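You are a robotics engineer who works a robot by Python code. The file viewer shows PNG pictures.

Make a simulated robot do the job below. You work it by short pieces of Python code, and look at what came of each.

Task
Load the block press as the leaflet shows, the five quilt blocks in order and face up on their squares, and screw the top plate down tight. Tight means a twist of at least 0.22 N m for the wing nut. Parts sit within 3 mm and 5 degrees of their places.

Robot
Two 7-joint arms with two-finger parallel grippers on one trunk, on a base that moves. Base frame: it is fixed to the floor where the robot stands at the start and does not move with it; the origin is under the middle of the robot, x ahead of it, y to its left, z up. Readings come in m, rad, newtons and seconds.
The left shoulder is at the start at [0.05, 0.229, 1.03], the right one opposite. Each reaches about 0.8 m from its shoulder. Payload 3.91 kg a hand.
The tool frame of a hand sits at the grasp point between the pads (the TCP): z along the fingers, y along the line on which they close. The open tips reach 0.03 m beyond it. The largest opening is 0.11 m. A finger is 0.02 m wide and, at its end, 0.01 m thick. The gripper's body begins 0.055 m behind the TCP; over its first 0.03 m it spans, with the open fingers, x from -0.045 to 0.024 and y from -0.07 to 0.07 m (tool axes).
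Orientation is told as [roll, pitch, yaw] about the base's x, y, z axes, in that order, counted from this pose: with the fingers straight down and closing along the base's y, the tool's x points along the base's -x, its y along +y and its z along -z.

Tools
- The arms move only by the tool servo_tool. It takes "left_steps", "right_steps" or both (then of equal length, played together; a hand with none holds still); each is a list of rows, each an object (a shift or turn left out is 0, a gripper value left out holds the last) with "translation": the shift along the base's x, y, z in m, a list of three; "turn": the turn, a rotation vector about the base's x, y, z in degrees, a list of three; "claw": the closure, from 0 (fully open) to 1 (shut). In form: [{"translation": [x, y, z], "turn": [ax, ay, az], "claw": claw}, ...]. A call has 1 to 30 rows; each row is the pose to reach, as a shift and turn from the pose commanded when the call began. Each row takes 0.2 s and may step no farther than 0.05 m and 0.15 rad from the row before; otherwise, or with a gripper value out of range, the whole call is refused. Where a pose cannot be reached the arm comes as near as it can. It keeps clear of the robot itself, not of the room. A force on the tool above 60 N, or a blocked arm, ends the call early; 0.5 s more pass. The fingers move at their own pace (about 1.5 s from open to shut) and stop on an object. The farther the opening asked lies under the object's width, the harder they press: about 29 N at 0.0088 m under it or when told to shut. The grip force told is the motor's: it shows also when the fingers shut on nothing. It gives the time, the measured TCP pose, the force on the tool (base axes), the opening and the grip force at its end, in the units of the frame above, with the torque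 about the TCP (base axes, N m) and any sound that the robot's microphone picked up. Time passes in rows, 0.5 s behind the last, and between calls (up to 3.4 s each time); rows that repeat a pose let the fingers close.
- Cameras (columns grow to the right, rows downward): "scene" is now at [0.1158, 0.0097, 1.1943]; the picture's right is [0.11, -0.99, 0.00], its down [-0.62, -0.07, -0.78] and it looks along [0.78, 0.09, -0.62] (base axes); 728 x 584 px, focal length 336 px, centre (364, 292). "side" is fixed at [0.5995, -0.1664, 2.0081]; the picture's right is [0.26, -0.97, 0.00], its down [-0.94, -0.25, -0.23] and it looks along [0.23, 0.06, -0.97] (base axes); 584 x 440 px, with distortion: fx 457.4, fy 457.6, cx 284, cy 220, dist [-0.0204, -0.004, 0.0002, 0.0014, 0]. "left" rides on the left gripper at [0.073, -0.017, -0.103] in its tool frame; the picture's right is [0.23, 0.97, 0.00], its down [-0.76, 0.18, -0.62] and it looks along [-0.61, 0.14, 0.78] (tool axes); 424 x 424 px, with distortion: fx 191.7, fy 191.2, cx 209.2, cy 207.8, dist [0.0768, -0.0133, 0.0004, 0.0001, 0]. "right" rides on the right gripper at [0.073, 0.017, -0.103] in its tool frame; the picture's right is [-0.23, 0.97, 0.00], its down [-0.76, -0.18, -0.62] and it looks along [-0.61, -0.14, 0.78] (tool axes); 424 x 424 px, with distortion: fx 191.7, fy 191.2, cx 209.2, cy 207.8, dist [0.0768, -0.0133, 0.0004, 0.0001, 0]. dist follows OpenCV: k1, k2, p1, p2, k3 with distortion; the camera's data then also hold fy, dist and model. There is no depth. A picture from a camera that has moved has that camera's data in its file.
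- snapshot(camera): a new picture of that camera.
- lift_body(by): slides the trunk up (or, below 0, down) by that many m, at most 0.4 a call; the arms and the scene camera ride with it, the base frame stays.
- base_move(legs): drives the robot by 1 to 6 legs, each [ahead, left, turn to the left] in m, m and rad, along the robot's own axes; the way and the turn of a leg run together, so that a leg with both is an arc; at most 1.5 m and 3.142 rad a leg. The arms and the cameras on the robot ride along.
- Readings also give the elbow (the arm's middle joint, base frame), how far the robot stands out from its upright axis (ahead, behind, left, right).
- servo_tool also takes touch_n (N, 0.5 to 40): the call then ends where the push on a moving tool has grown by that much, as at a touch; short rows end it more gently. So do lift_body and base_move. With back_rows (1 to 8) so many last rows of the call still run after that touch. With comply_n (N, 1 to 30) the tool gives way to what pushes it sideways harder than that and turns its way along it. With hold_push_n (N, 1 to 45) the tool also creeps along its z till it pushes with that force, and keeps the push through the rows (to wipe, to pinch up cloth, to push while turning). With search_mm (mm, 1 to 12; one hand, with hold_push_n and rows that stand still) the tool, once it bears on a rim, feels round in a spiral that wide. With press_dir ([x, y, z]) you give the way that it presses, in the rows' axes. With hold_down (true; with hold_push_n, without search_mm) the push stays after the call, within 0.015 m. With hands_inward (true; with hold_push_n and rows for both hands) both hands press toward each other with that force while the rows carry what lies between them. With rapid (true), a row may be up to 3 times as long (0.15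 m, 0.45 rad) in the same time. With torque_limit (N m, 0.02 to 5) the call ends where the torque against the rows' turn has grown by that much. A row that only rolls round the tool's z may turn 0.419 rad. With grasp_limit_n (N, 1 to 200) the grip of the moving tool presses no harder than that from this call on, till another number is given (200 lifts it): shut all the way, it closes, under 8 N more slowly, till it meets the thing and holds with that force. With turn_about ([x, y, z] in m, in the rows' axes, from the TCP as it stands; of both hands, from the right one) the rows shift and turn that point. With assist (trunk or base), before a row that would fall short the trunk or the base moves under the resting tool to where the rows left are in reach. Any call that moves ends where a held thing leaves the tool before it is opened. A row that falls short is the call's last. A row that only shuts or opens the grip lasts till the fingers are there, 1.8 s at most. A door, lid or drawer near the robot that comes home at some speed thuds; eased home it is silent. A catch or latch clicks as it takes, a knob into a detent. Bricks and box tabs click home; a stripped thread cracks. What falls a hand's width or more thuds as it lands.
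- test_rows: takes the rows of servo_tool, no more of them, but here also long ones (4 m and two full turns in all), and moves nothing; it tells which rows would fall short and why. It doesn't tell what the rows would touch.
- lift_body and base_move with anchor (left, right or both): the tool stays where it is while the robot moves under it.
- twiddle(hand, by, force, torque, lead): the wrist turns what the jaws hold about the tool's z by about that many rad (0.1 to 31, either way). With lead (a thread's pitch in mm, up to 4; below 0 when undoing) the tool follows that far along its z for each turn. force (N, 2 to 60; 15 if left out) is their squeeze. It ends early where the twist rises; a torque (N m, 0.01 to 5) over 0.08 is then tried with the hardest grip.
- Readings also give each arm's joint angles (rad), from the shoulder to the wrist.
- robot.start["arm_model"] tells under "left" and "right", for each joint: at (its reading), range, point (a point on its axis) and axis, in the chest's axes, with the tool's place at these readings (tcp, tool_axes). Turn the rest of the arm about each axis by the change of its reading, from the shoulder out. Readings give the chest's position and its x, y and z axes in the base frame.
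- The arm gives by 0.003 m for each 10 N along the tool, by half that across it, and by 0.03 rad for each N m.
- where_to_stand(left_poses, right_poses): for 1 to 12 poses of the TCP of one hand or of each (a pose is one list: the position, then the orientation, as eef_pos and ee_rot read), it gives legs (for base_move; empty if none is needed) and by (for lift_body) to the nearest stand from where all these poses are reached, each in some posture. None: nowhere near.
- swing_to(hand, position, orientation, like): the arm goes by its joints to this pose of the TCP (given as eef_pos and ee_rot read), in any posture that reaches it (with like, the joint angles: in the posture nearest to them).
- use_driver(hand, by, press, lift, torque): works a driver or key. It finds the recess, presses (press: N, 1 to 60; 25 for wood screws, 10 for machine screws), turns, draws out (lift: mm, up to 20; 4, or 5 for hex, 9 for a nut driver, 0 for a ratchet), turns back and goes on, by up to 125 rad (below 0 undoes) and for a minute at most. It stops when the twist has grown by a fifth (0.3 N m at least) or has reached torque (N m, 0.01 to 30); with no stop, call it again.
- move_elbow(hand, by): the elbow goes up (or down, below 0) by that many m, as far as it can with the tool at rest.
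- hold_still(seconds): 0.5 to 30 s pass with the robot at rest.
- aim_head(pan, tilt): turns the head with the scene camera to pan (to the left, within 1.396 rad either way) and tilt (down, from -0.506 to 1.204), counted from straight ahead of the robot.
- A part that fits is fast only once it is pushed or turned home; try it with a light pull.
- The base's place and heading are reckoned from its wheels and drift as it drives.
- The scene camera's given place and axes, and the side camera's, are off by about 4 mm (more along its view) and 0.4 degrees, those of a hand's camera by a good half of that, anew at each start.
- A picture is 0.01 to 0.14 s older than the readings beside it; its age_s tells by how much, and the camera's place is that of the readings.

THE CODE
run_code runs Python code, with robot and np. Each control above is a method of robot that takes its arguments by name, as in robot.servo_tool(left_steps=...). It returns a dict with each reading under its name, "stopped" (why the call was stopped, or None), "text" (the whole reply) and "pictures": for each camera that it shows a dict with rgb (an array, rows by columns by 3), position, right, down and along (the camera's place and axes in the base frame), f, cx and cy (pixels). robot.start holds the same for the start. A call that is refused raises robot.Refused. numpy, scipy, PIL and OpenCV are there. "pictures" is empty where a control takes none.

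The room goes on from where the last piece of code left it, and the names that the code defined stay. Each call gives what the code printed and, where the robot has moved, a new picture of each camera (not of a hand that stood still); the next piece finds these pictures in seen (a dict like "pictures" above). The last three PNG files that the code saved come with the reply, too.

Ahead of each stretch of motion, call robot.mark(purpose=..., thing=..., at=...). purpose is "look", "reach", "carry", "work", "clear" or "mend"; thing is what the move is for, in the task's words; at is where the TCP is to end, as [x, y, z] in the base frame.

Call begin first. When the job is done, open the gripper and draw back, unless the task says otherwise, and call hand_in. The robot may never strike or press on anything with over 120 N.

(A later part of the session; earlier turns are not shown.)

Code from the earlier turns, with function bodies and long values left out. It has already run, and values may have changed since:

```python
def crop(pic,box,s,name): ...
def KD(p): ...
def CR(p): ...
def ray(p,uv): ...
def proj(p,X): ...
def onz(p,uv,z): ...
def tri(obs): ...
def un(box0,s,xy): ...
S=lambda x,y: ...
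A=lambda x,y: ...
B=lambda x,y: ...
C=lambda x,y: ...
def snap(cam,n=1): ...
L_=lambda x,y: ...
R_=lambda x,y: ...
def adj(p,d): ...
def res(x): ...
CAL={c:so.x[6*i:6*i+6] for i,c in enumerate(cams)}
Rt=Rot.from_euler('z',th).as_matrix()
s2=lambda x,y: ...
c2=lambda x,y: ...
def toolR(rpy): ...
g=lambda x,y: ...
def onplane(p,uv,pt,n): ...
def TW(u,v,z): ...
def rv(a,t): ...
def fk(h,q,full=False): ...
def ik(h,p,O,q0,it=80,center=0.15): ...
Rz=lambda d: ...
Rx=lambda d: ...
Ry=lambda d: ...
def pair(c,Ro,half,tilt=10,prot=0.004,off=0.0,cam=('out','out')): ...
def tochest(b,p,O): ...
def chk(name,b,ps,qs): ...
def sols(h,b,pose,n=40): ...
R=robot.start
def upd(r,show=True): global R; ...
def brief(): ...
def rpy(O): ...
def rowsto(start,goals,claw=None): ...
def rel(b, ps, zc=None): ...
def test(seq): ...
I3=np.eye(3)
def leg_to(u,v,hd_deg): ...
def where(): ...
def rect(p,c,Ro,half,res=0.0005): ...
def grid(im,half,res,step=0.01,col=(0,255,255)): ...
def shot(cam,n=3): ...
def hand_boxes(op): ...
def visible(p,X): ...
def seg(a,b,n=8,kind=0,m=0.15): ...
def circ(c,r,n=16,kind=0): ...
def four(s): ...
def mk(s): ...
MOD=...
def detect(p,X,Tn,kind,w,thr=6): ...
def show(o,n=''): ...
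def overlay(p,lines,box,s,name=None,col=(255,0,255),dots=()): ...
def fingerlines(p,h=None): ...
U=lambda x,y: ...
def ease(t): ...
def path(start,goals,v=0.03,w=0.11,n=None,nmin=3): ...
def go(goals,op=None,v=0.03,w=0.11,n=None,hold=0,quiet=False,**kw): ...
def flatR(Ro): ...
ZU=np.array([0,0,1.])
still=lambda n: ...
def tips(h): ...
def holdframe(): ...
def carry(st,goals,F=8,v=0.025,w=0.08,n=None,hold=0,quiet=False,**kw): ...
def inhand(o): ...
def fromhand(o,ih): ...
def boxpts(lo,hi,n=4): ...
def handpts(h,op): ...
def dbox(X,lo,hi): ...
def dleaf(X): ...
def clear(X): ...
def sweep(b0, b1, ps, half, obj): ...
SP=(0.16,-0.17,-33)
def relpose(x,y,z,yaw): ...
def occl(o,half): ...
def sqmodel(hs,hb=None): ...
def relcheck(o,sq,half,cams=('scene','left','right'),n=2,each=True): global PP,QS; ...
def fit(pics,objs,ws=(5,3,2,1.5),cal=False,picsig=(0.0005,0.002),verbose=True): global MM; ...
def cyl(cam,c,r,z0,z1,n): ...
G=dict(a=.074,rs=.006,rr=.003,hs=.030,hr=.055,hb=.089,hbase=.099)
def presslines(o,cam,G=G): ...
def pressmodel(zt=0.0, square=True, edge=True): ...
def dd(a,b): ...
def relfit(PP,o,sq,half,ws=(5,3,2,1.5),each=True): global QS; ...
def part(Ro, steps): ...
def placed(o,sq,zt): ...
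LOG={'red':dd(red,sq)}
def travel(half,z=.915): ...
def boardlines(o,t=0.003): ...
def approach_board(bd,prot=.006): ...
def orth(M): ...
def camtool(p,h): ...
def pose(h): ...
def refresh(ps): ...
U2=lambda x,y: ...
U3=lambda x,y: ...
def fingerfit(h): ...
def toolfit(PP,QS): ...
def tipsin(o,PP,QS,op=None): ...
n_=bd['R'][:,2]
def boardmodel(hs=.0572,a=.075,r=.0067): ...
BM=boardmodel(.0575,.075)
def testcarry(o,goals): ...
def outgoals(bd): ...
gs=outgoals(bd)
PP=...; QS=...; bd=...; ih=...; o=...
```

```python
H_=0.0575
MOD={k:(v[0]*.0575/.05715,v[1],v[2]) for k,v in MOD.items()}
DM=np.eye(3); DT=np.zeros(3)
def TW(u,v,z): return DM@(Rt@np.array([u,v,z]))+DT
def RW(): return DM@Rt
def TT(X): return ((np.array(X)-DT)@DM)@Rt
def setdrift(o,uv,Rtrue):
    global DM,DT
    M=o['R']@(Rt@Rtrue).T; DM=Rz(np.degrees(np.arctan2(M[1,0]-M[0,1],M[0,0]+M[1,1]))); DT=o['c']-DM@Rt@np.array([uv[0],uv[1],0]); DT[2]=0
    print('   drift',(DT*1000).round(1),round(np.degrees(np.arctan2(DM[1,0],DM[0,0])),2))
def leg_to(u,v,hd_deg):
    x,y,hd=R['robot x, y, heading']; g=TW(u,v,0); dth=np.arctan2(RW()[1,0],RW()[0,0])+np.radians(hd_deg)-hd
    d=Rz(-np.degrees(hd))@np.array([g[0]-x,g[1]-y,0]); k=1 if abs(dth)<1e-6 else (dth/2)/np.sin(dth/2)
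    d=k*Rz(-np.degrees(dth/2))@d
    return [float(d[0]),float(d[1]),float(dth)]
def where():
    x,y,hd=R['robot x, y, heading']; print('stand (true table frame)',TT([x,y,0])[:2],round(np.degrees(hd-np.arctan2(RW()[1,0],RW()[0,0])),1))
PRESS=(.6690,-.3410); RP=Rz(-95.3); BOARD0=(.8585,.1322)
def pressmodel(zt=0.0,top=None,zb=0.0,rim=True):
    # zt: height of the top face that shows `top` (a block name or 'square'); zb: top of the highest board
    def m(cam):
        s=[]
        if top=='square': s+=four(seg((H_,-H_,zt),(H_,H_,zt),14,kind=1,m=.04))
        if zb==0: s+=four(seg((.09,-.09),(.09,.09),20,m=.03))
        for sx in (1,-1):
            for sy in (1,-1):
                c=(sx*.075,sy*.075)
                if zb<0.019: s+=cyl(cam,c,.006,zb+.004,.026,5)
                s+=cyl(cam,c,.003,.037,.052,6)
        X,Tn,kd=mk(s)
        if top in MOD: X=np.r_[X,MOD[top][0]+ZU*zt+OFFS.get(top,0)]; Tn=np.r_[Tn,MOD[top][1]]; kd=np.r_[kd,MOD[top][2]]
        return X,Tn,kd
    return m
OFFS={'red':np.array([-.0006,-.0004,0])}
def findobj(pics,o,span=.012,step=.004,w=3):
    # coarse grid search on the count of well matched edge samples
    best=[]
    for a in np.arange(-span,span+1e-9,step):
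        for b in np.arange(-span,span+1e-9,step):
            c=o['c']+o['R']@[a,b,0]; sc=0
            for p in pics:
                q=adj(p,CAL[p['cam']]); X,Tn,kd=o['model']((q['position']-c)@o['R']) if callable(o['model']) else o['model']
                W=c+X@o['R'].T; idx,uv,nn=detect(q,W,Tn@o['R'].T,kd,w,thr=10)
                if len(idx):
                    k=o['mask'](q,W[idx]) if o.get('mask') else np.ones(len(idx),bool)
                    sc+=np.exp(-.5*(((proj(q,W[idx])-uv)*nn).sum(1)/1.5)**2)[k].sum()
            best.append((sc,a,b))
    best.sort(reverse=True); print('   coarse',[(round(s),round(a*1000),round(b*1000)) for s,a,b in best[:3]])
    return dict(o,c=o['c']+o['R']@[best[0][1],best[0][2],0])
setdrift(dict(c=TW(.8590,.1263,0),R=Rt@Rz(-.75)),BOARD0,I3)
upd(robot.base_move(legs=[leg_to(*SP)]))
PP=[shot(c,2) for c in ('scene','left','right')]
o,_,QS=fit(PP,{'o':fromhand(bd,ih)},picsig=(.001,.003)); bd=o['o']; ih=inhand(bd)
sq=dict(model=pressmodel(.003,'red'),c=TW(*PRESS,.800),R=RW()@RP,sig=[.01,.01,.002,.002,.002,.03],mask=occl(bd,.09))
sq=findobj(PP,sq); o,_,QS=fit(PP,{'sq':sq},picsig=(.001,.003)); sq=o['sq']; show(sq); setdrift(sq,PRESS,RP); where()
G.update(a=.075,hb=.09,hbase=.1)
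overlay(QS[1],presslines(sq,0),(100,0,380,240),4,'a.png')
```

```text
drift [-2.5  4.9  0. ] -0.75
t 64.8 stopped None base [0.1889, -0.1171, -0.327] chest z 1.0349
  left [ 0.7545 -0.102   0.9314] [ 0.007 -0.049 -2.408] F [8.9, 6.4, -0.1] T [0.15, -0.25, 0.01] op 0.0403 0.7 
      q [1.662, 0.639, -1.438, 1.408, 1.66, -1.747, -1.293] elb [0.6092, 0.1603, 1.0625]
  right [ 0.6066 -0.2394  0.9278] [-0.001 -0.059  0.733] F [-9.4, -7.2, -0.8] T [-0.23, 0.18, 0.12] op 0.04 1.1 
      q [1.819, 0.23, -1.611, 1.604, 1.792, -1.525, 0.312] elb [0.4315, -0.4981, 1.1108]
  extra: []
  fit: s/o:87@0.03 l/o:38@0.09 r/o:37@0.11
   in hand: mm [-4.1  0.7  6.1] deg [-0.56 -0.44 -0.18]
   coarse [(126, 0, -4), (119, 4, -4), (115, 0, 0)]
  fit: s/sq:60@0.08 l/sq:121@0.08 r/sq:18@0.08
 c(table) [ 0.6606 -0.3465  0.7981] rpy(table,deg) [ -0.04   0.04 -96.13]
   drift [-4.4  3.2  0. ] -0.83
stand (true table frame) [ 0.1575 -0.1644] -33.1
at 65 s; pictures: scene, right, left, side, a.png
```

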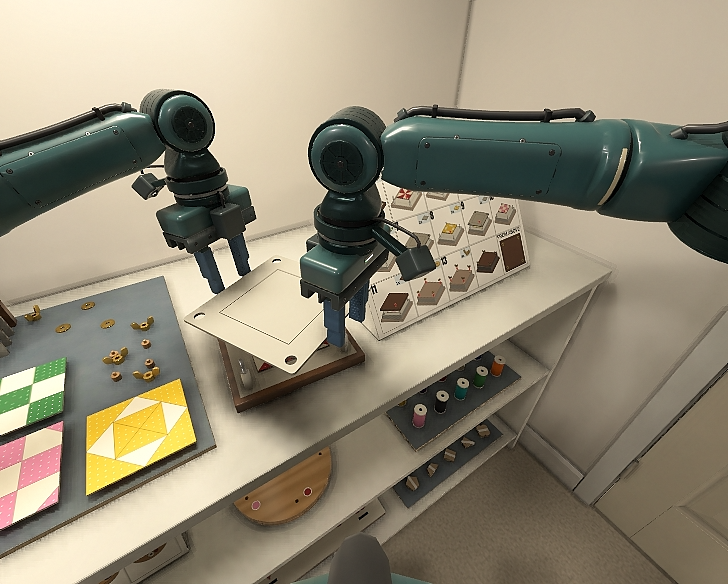

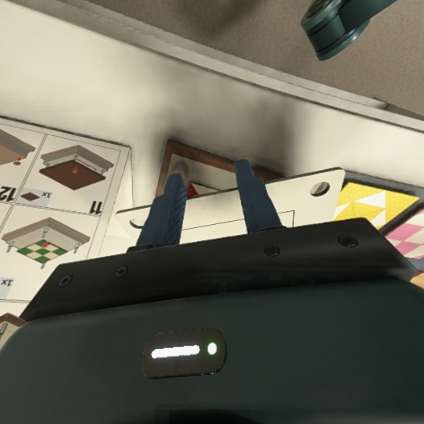

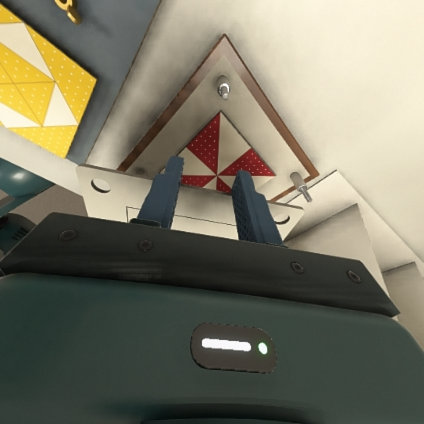

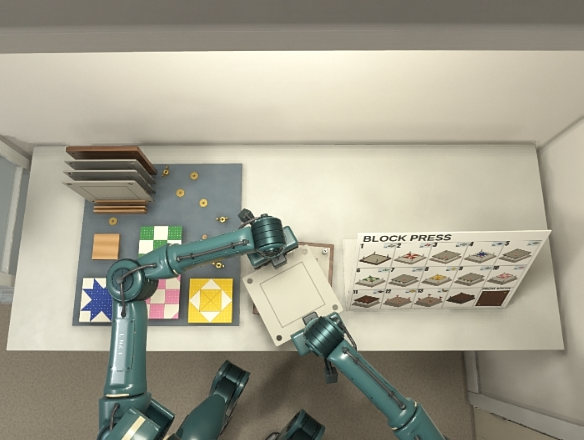

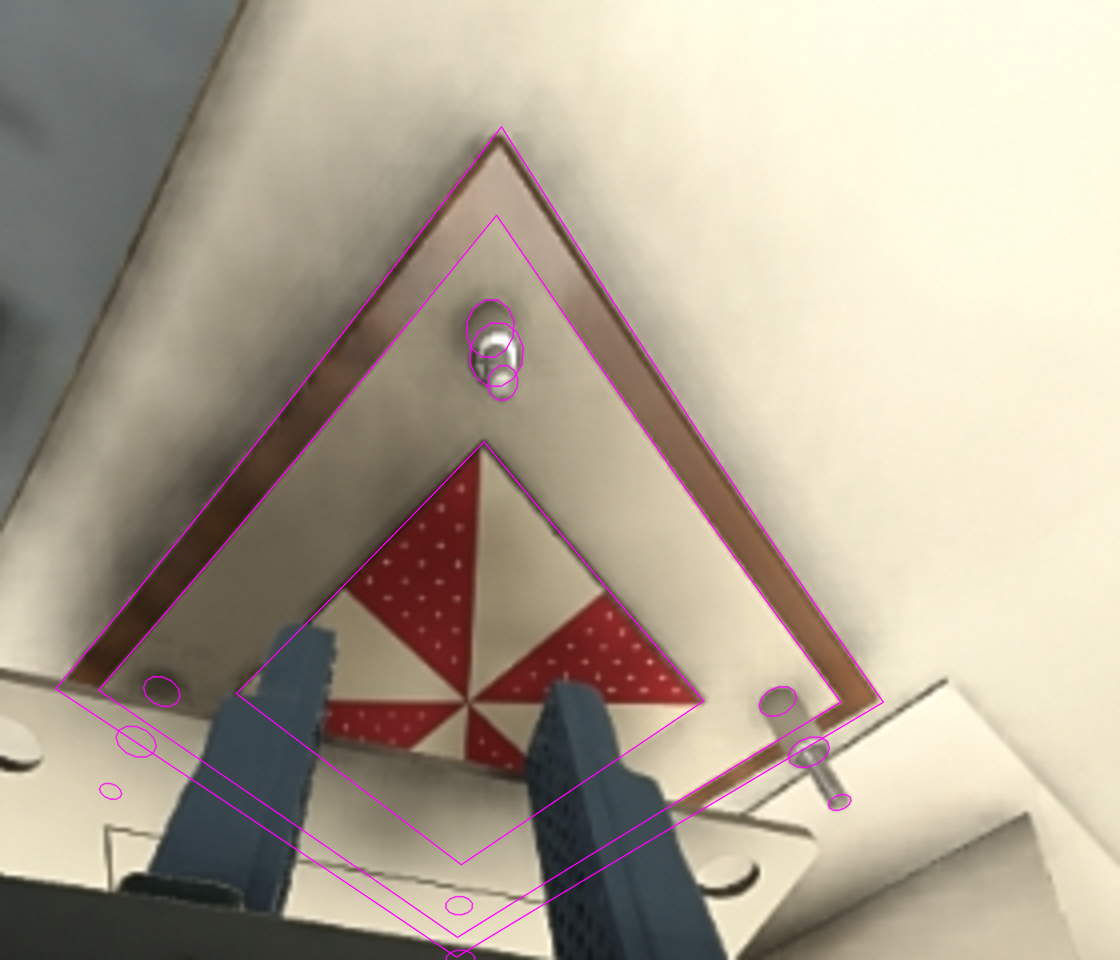

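```python
sq['R']=flatR(sq['R'])
carry((bd['c'],bd['R']),[(sq['c']+ZU*.088,sq['R']),(sq['c']+ZU*.066,sq['R'])],F=10,v=0.02,w=0.06)
PP=[shot(c,2) for c in ('scene','left','right')]
bd,sq=relfit(PP,fromhand(bd,ih),sq,.09); ih=inhand(bd)
def views(o,lines=True):
    L=(boardlines2(o)+presslines(sq,0)) if lines else []
    overlay(QS[1],L,(55,70,365,250),5,'a.png'); overlay(QS[2],L,(65,70,375,250),5,'b.png')
def boardlines2(o):
    W=lambda p:o['c']+o['R']@np.array(p); L=[]
    for sx in (1,-1):
        for sy in (1,-1): L.append([W((sx*.075+.0067*np.cos(t_),sy*.075+.0067*np.sin(t_),0)) for t_ in np.linspace(0,2*np.pi,13)])
    return L
views(bd)
```

```text
t 68.0 stopped None base [0.1889, -0.1174, -0.329] chest z 1.0349
  left [ 0.826  -0.1478  0.8892] [-0.005 -0.067 -2.987] F [10.7, 2.2, -0.2] T [0.05, -0.29, -0.01] op 0.0401 0.8 
      q [1.6, 0.316, -1.456, 0.812, 1.557, -1.721, -2.161] elb [0.6198, 0.0598, 1.0463]
  right [ 0.6275 -0.1796  0.8864] [ 0.01  -0.048  0.155] F [-10.7, -1.4, -0.2] T [0.0, 0.23, 0.03] op 0.04 0.1 
      q [1.766, 0.017, -1.674, 1.435, 1.745, -1.464, 0.922] elb [0.4571, -0.4373, 1.0965]
  extra: []
  fit: s/o:50@0.07 s/sq:67@0.10 l/o:37@0.10 l/sq:53@0.08 r/o:36@0.14 r/sq:41@0.08
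held c(table) [ 0.6597 -0.3439  0.8643] rpy(table,deg) [ -0.09  -0.22 -96.36]
press c(table) [ 0.6608 -0.3466  0.7969] rpy(table,deg) [ -0.    -0.01 -95.99]
  held in press frame [-2.6 -1.3 67.3] [-0.09 -0.21 -0.37]
     scene [-2.8 -1.3 67.3] [-0.11 -0.21 -0.31] cam shift [-0.1 -0.8 -1.2]
     left [-2.5 -1.4 67.3] [-0.11 -0.2  -0.35] cam shift [-0.5 -0.4 -0.7]
     right [-2.7 -1.2 67.3] [-0.06 -0.2  -0.33] cam shift [0.6 0.6 1.5]
   in hand: mm [-4.1  0.9  6.8] deg [-1.17 -0.65 -0.96]
at 68 s; pictures: scene, right, left, side, a.png, b.png
```

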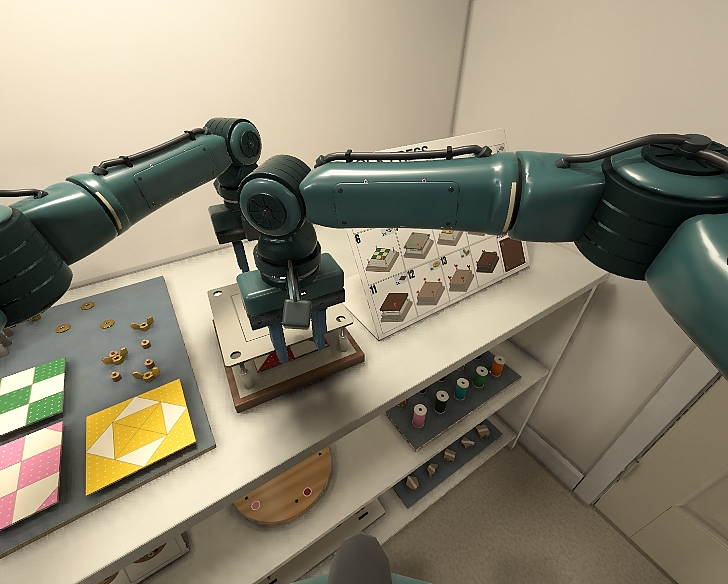

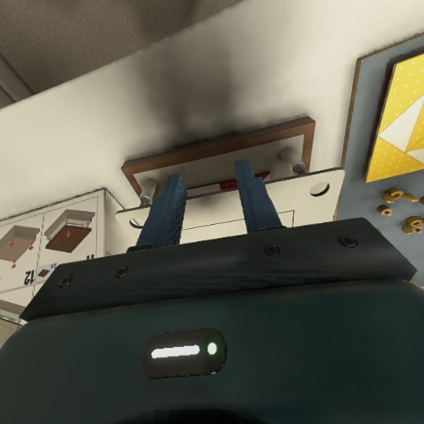

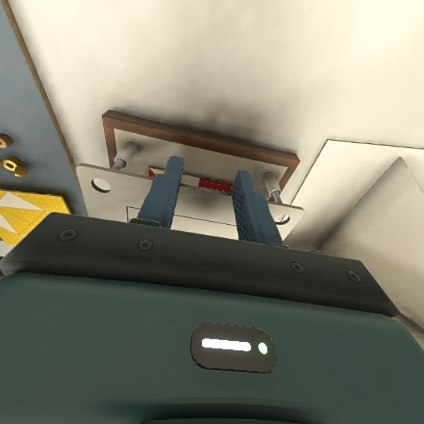

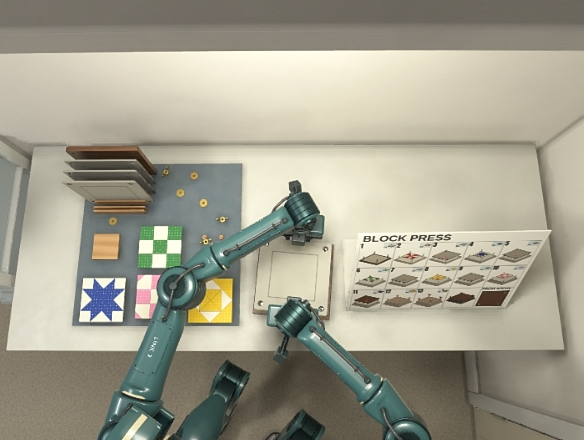

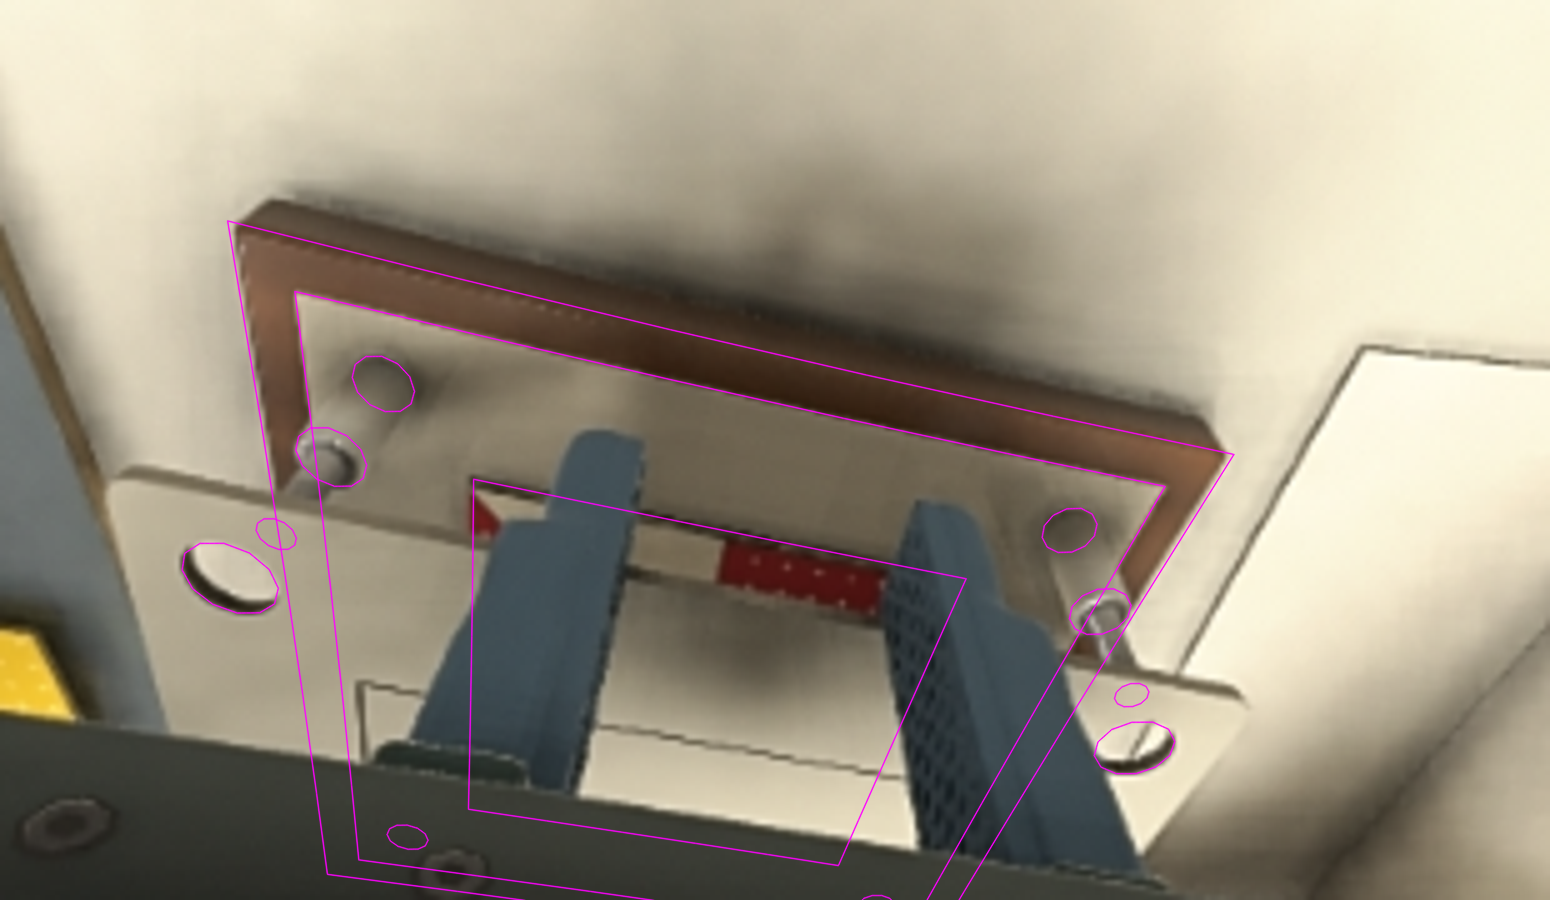

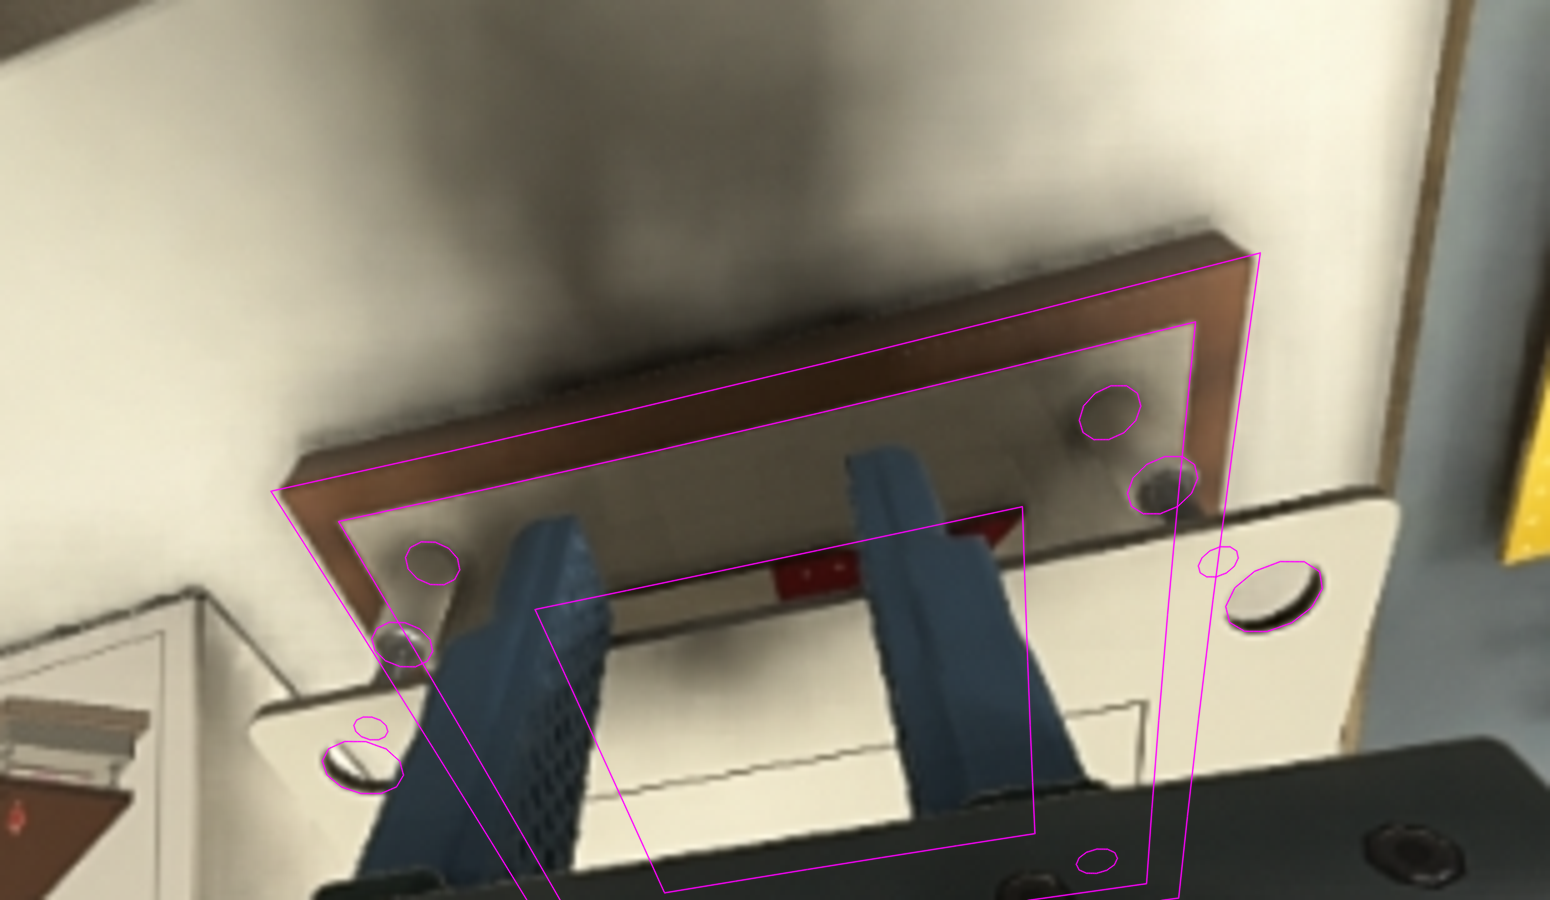

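```python
sq['R']=flatR(sq['R'])
carry((bd['c'],bd['R']),[(sq['c']+ZU*.062,sq['R']),(sq['c']+ZU*.038,sq['R'])],F=10,v=0.006)
PP=[shot(c,2) for c in ('scene','left','right')]
bd,sq=relfit(PP,fromhand(bd,ih),sq,.09); ih=inhand(bd); views(bd)
```

```text
t 70.0 stopped None base [0.1889, -0.1174, -0.329] chest z 1.0349
  left [ 0.8284 -0.1488  0.8594] [-0.011 -0.06  -2.981] F [10.1, 1.2, -0.4] T [0.02, -0.25, 0.02] op 0.0401 0.0 
      q [1.552, 0.314, -1.461, 0.813, 1.531, -1.674, -2.155] elb [0.6207, 0.0586, 1.0316]
  right [ 0.6285 -0.1818  0.8577] [ 0.013 -0.046  0.161] F [-9.5, -1.1, -0.8] T [-0.04, 0.25, 0.03] op 0.04 0.3 
      q [1.714, 0.021, -1.703, 1.436, 1.702, -1.426, 0.915] elb [0.4612, -0.4397, 1.0768]
  extra: []
  fit: s/o:47@0.09 s/sq:55@0.06 l/o:38@0.12 l/sq:36@0.12 r/o:37@0.13 r/sq:44@0.10
held c(table) [ 0.6606 -0.3461  0.8359] rpy(table,deg) [  0.09   0.06 -96.09]
press c(table) [ 0.6605 -0.3466  0.7974] rpy(table,deg) [ -0.02   0.01 -96.03]
  held in press frame [-0.5  0.  38.5] [ 0.1   0.05 -0.06]
     scene [-0.5  0.1 38.4] [ 0.1   0.05 -0.03] cam shift [ 0.1 -0.7 -0.8]
     left [-0.6 -0.  38.5] [ 0.07  0.05 -0.08] cam shift [-0.3 -0.1  0.1]
     right [-0.5  0.  38.5] [ 0.14  0.05 -0.08] cam shift [ 0.3  0.3 -0. ]
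   in hand: mm [-4.1  0.6  6.4] deg [-0.35 -0.55 -0.72]
at 70 s; pictures: scene, right, left, side, a.png, b.png
```

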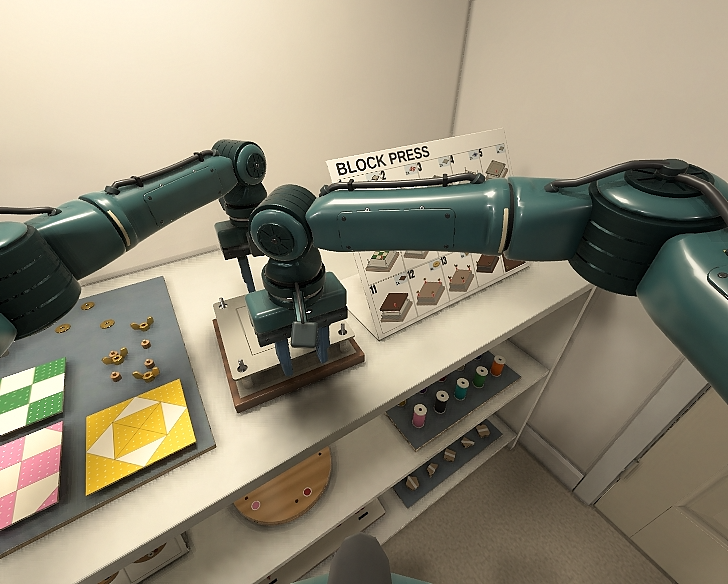

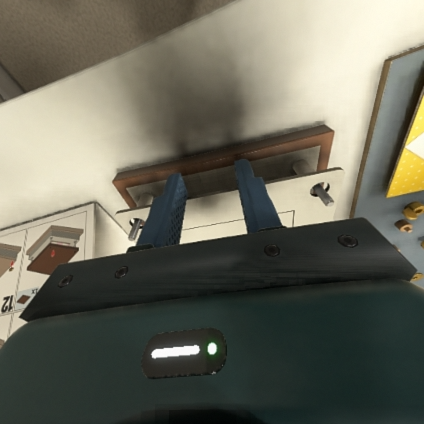

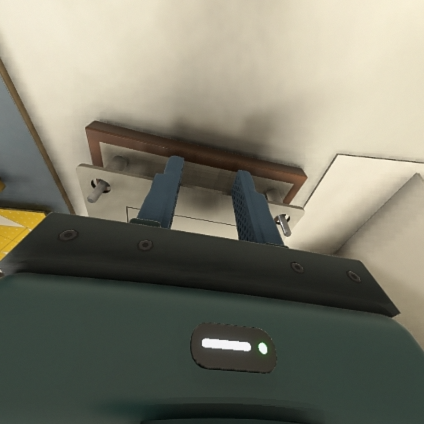

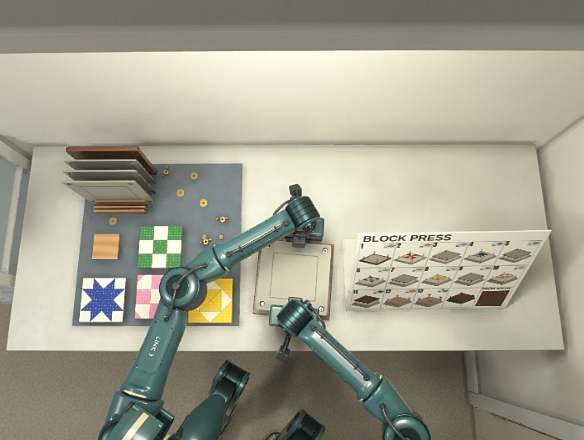

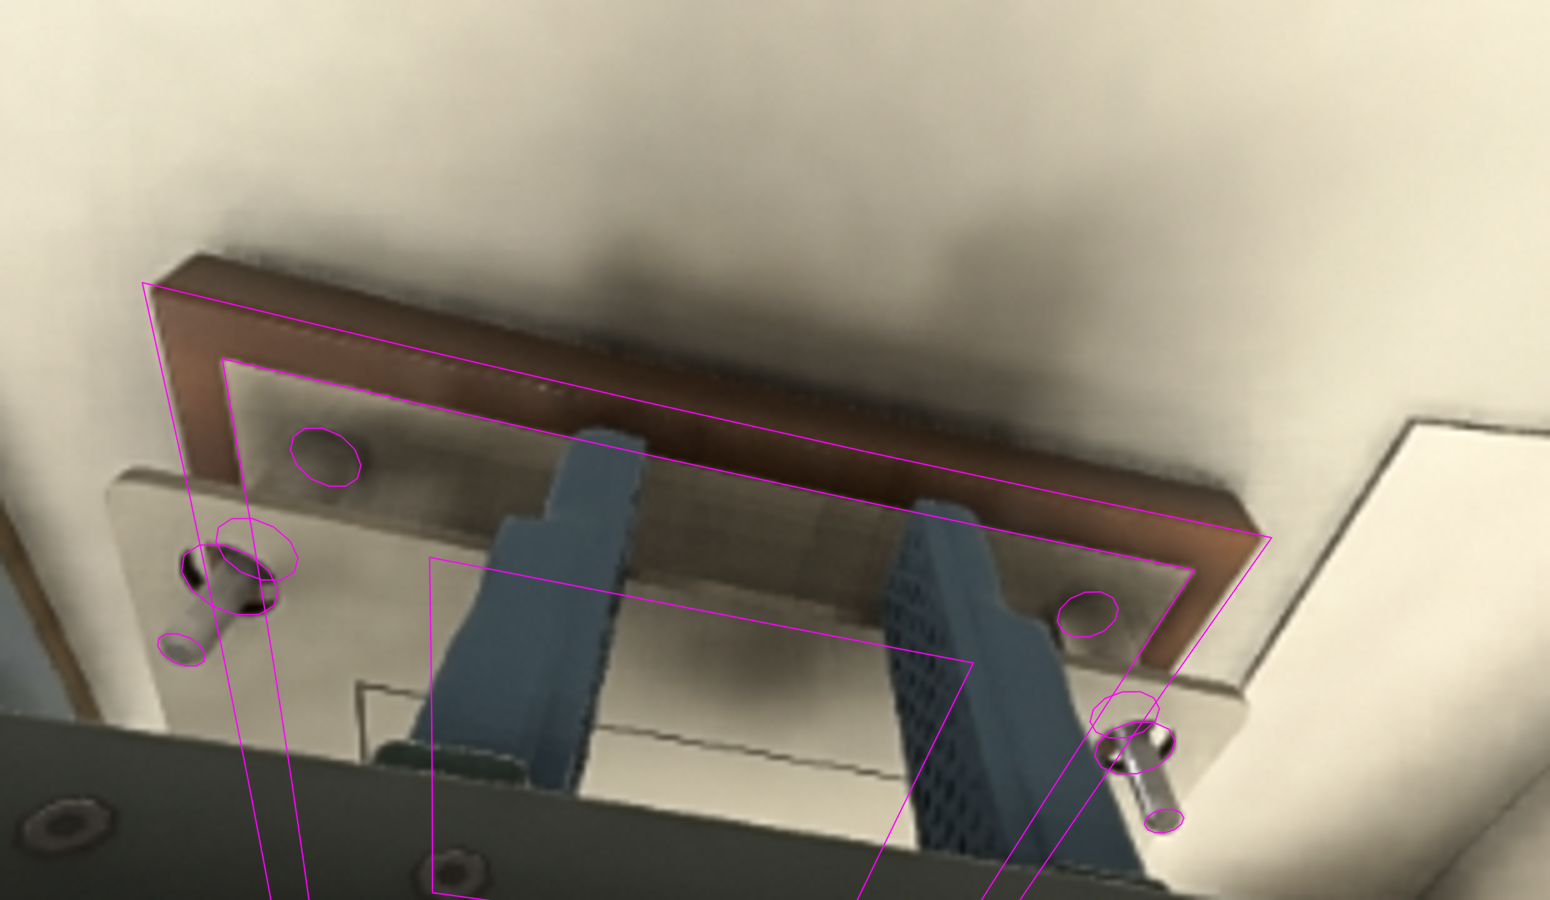

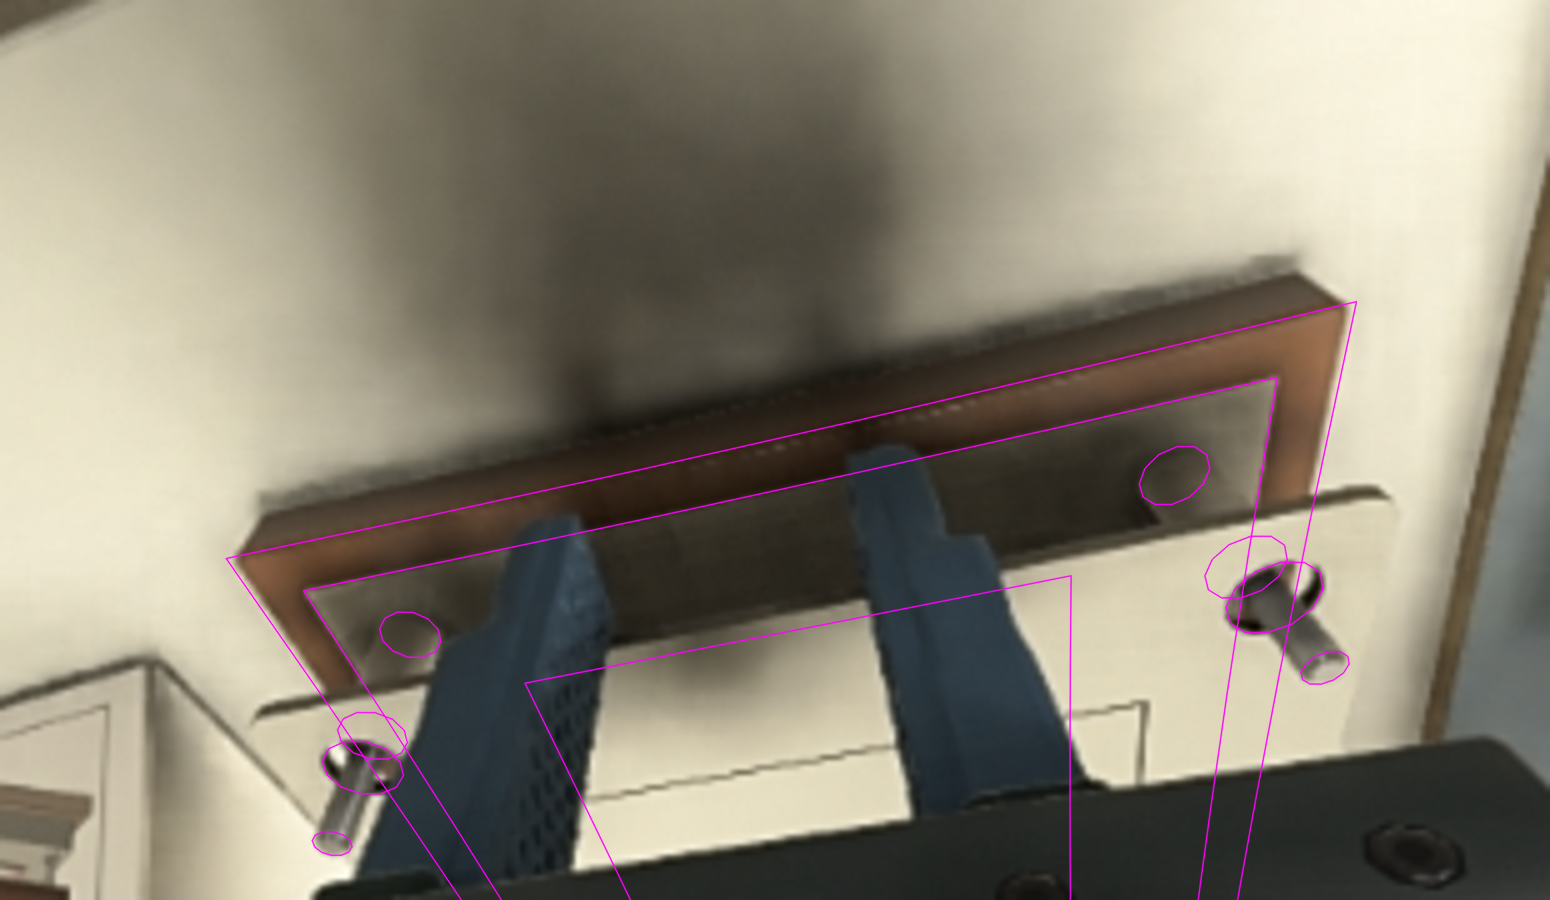

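```python
sq['R']=flatR(sq['R'])
carry((bd['c'],bd['R']),[(sq['c']+ZU*.036,sq['R']),(sq['c']+ZU*.024,sq['R'])],F=10,v=0.004)
PP=[shot(c,2) for c in ('scene','left','right')]
bd,sq=relfit(PP,fromhand(bd,ih),sq,.09,each=False); ih=inhand(bd)
d_=dd(bd,sq)
if abs(d_[0][2]-24)<2 and np.abs(d_[1]).max()<1:
    carry((bd['c'],bd['R']),[(bd['c']-ZU*(d_[0][2]/1000-.009),flatR(bd['R']))],F=10,v=0.005)
    PP=[shot(c,2) for c in ('scene','left','right')]
    bd,sq=relfit(PP,fromhand(bd,ih),sq,.09,each=False); ih=inhand(bd); tipsin(sq,PP,QS)
```

```text
t 71.3 stopped None base [0.1889, -0.1174, -0.329] chest z 1.0349
  left [ 0.8282 -0.1487  0.8452] [-0.008 -0.066 -2.979] F [10.6, 1.3, -1.1] T [0.0, -0.29, -0.01] op 0.0401 0.4 
      q [1.527, 0.309, -1.461, 0.801, 1.524, -1.655, -2.161] elb [0.622, 0.0575, 1.0259]
  right [ 0.6296 -0.1831  0.8438] [ 0.013 -0.045  0.158] F [-8.8, -1.4, -1.3] T [-0.01, 0.26, 0.05] op 0.04 0.8 
      q [1.688, 0.021, -1.719, 1.438, 1.679, -1.405, 0.918] elb [0.46, -0.439, 1.069]
  extra: []
  fit: s/o:51@0.10 s/sq:49@0.07 l/o:37@0.16 l/sq:34@0.14 r/o:36@0.17 r/sq:34@0.16
held c(table) [ 0.6607 -0.3465  0.8214] rpy(table,deg) [  0.     0.09 -96.05]
press c(table) [ 0.6607 -0.3462  0.7974] rpy(table,deg) [  0.     0.02 -96.01]
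  held in press frame [ 0.3 -0.  23.9] [ 0.    0.07 -0.04]
   in hand: mm [-4.   0.6  6.3] deg [-0.45 -0.55 -0.79]
t 72.5 stopped None base [0.1889, -0.1174, -0.329] chest z 1.035
  left [ 0.8282 -0.1494  0.8315] [-0.006 -0.066 -2.977] F [8.8, 0.9, 0.3] T [0.0, -0.26, -0.01] op 0.0401 0.6 
      q [1.501, 0.307, -1.461, 0.798, 1.511, -1.632, -2.164] elb [0.6206, 0.0555, 1.0184]
  right [ 0.6296 -0.1823  0.8304] [ 0.013 -0.045  0.16 ] F [-9.9, -3.3, 1.5] T [-0.08, 0.22, 0.05] op 0.04 0.5 
      q [1.663, 0.019, -1.733, 1.436, 1.656, -1.388, 0.92] elb [0.4625, -0.438, 1.0608]
  extra: []
  fit: s/o:41@0.11 s/sq:52@0.11 l/o:33@0.17 l/sq:24@0.12 r/o:33@0.11 r/sq:18@0.20
held c(table) [ 0.6607 -0.3467  0.8069] rpy(table,deg) [ -0.22   0.14 -96.08]
press c(table) [ 0.6605 -0.3464  0.7971] rpy(table,deg) [  0.01  -0.03 -96.03]
  held in press frame [0.2 0.3 9.8] [-0.22  0.17 -0.04]
   in hand: mm [-3.9  0.6  6.5] deg [-0.46 -0.45 -0.43]
   tips left [[28.3, 90.0, 3.4], [-21.8, 89.8, 3.8]]
   tips right [[-20.2, -90.4, 3.4], [29.8, -90.4, 2.7]]
at 72 s; pictures: scene, right, left, side
```

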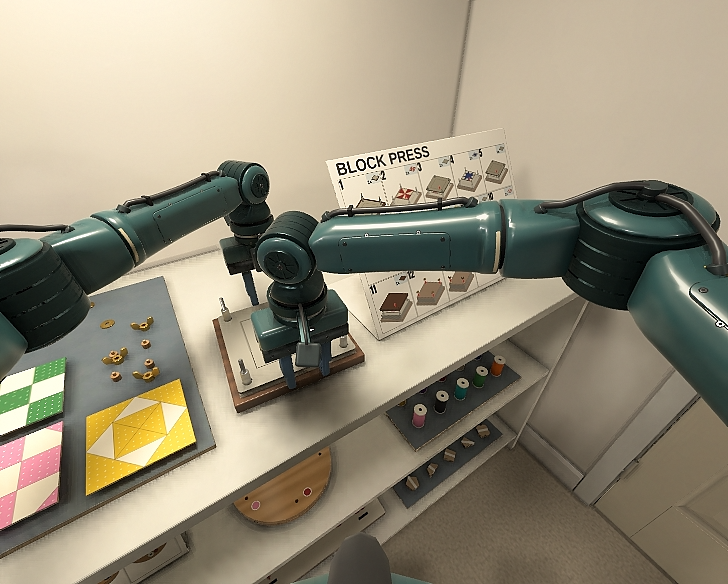

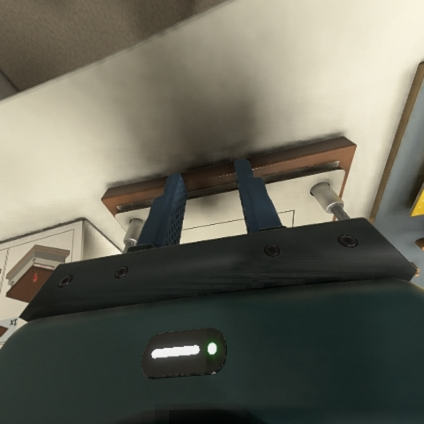

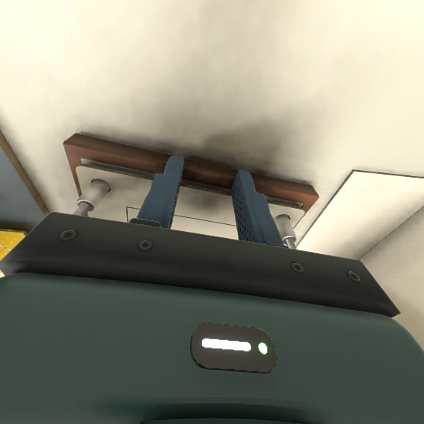

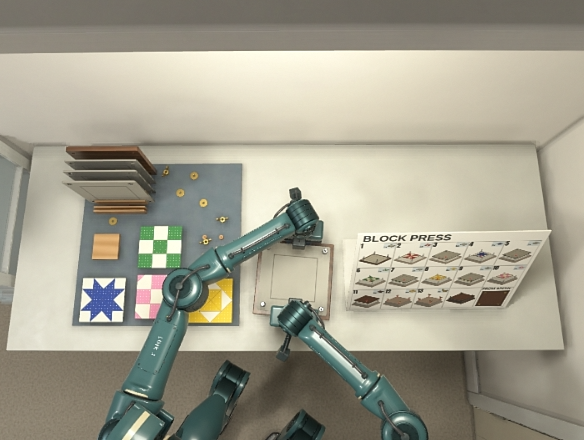

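```python
robot.mark(purpose='clear',thing='first board',at=list(travel(.061)['left'][0]))
go(part(sq['R'],[(0,-.002),(.005,-.002)]),n=4,quiet=True)
def leave(half,op):
    g=part(sq['R'],[(.002,.03),(.004,.085)])
    go(g+[travel(half)],op=None if op is None else op,v=0.03,w=0.1,quiet=True); print(R['stopped'])
leave(.062,None)
def checkboard(zb):
    global PP,QS,sq
    PP=[shot(c,2) for c in ('scene','left','right')]
    o=dict(model=boardmodel(.0575,.075),c=sq['c']+ZU*zb,R=sq['R'],sig=[.002,.002,.003,.02,.02,.02])
    o['model']=mk(four(seg((H_,-H_),(H_,H_),24,kind=1,m=.03)))
    s=dict(sq,model=pressmodel(zb,None,zb),mask=None,sig=[.003,.003,.0005,.002,.002,.02])
    out,_,QS=fit(PP,{'o':o,'sq':s},picsig=(.001,.003)); print('  board on press',*dd(out['o'],out['sq'])); show(out['sq']); sq=out['sq']; return dd(out['o'],out['sq'])
LOG['b1']=checkboard(.006)
crop(PP[0],(190,270,390,430),6,'a.png')
```

```text
miss left [-4.1  0.8  1.3] [ 0.11  0.75 -0.14]
   miss right [ 4.2 -1.1  2. ] [-0.14 -0.86  0.03]
   miss left [ 1.1  0.3 -2.1] [ 0.12 -0.27 -0.16]
   miss right [-2.3 -2.8 -2.1] [-0.09 -0.15 -0.32]
None
  fit: s/o:73@0.04 s/sq:58@0.16 l/o:79@0.04 l/sq:59@0.10 r/o:32@0.07 r/sq:38@0.07
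  board on press [0.6 0.2 6.8] [-0.01  0.01 -0.02]
 c(table) [ 0.6602 -0.3465  0.7971] rpy(table,deg) [  0.    -0.01 -96.01]
at 76 s; pictures: scene, right, left, side, a.png
```

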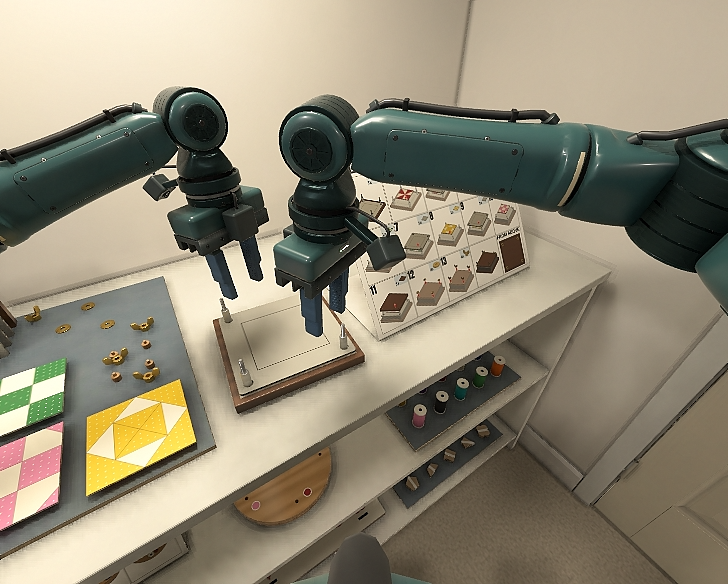

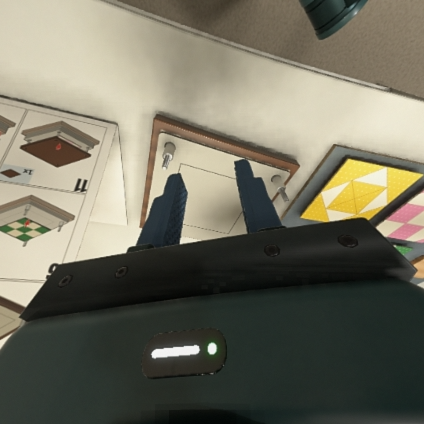

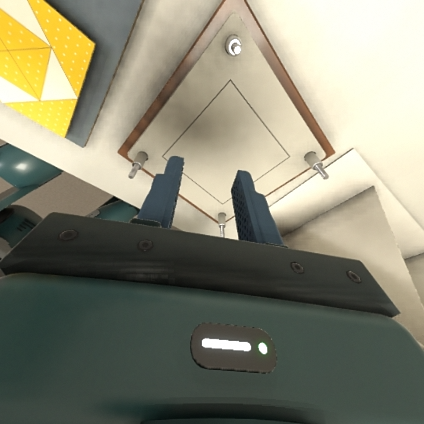

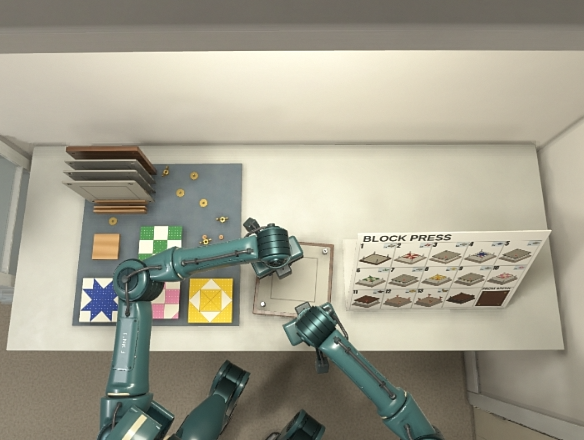

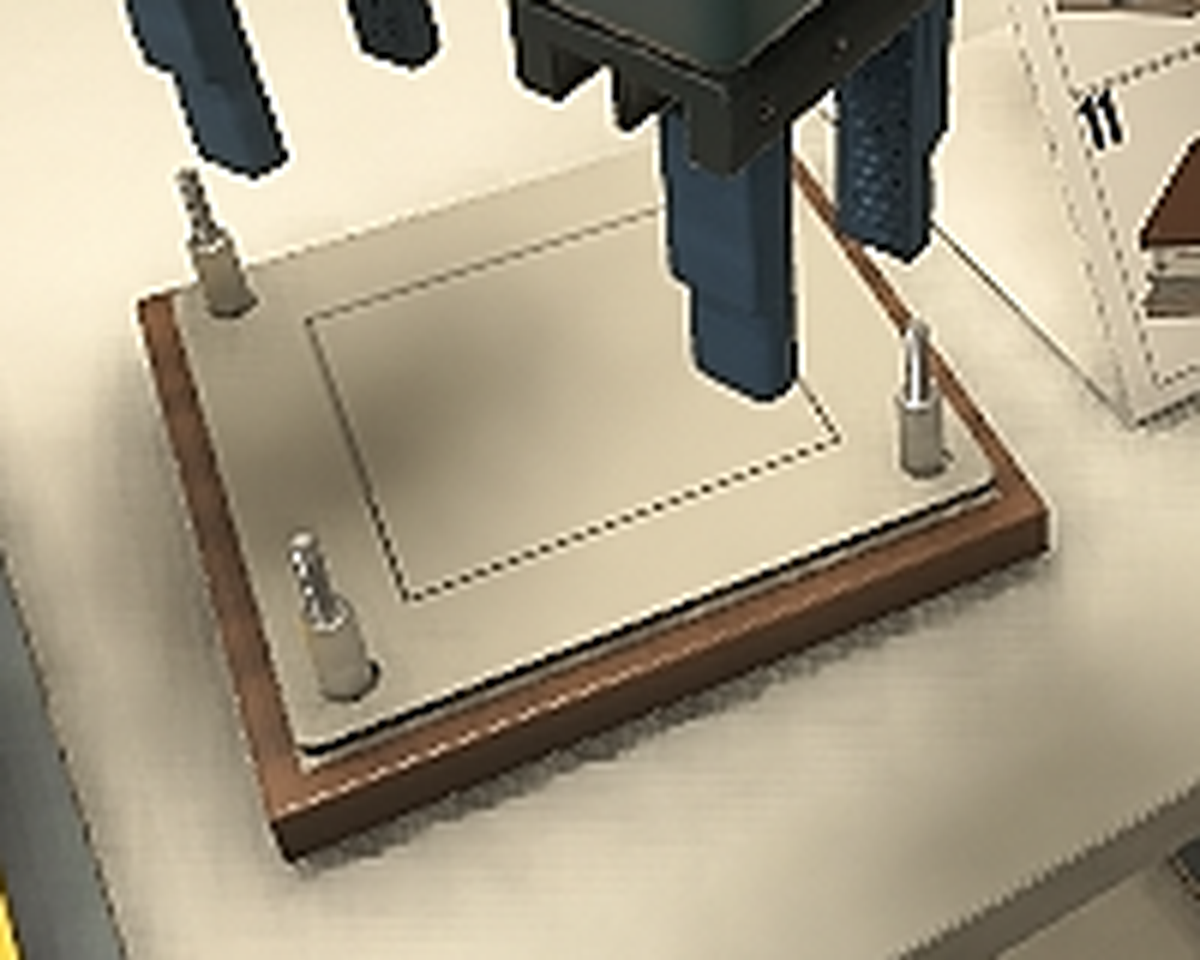

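```python
BL={'blue':(.6152,.1618),'green':(.755,.0183),'pink':(.623,.0167),'yellow':(.613,-.1225)}
NM={'blue':'blue star quilt block','green':'green nine-patch quilt block','pink':'pink quilt block','yellow':'yellow quilt block'}
def toblock(name,stand):
    global PP,QS
    robot.mark(purpose='reach',thing=NM[name],at=list(TW(BL[name][0],BL[name][1]+.068,.822)))
    upd(robot.base_move(legs=[leg_to(*stand)]),False); print(R['stopped'])
    PP=[shot(c,2) for c in ('scene','left','right')]
    o=findobj(PP,dict(model=MOD[name],c=TW(*BL[name],.7975),R=RW(),sig=[.01,.01,.003,.002,.002,.04]),span=.008)
    out,_,QS=fit(PP,{'o':o},picsig=(.0007,.002)); o=out['o']; o['R']=flatR(o['R']); show(o,name); setdrift(o,BL[name],Rz(-.2)); where()
    return o
blk=toblock('blue',(0.17,0.06,0))
```

```text
None
   coarse [(158, 0, -4), (116, 4, -4), (114, 0, -8)]
  fit: s/o:72@0.04 l/o:52@0.07 r/o:62@0.08
blue c(table) [0.6143 0.1523 0.7952] rpy(table,deg) [ 0.    0.   -1.72]
   drift [-6.6  5.3  0. ] -1.52
stand (true table frame) [0.1693 0.0522] 0.3
at 79 s; pictures: scene, right, left, side
```

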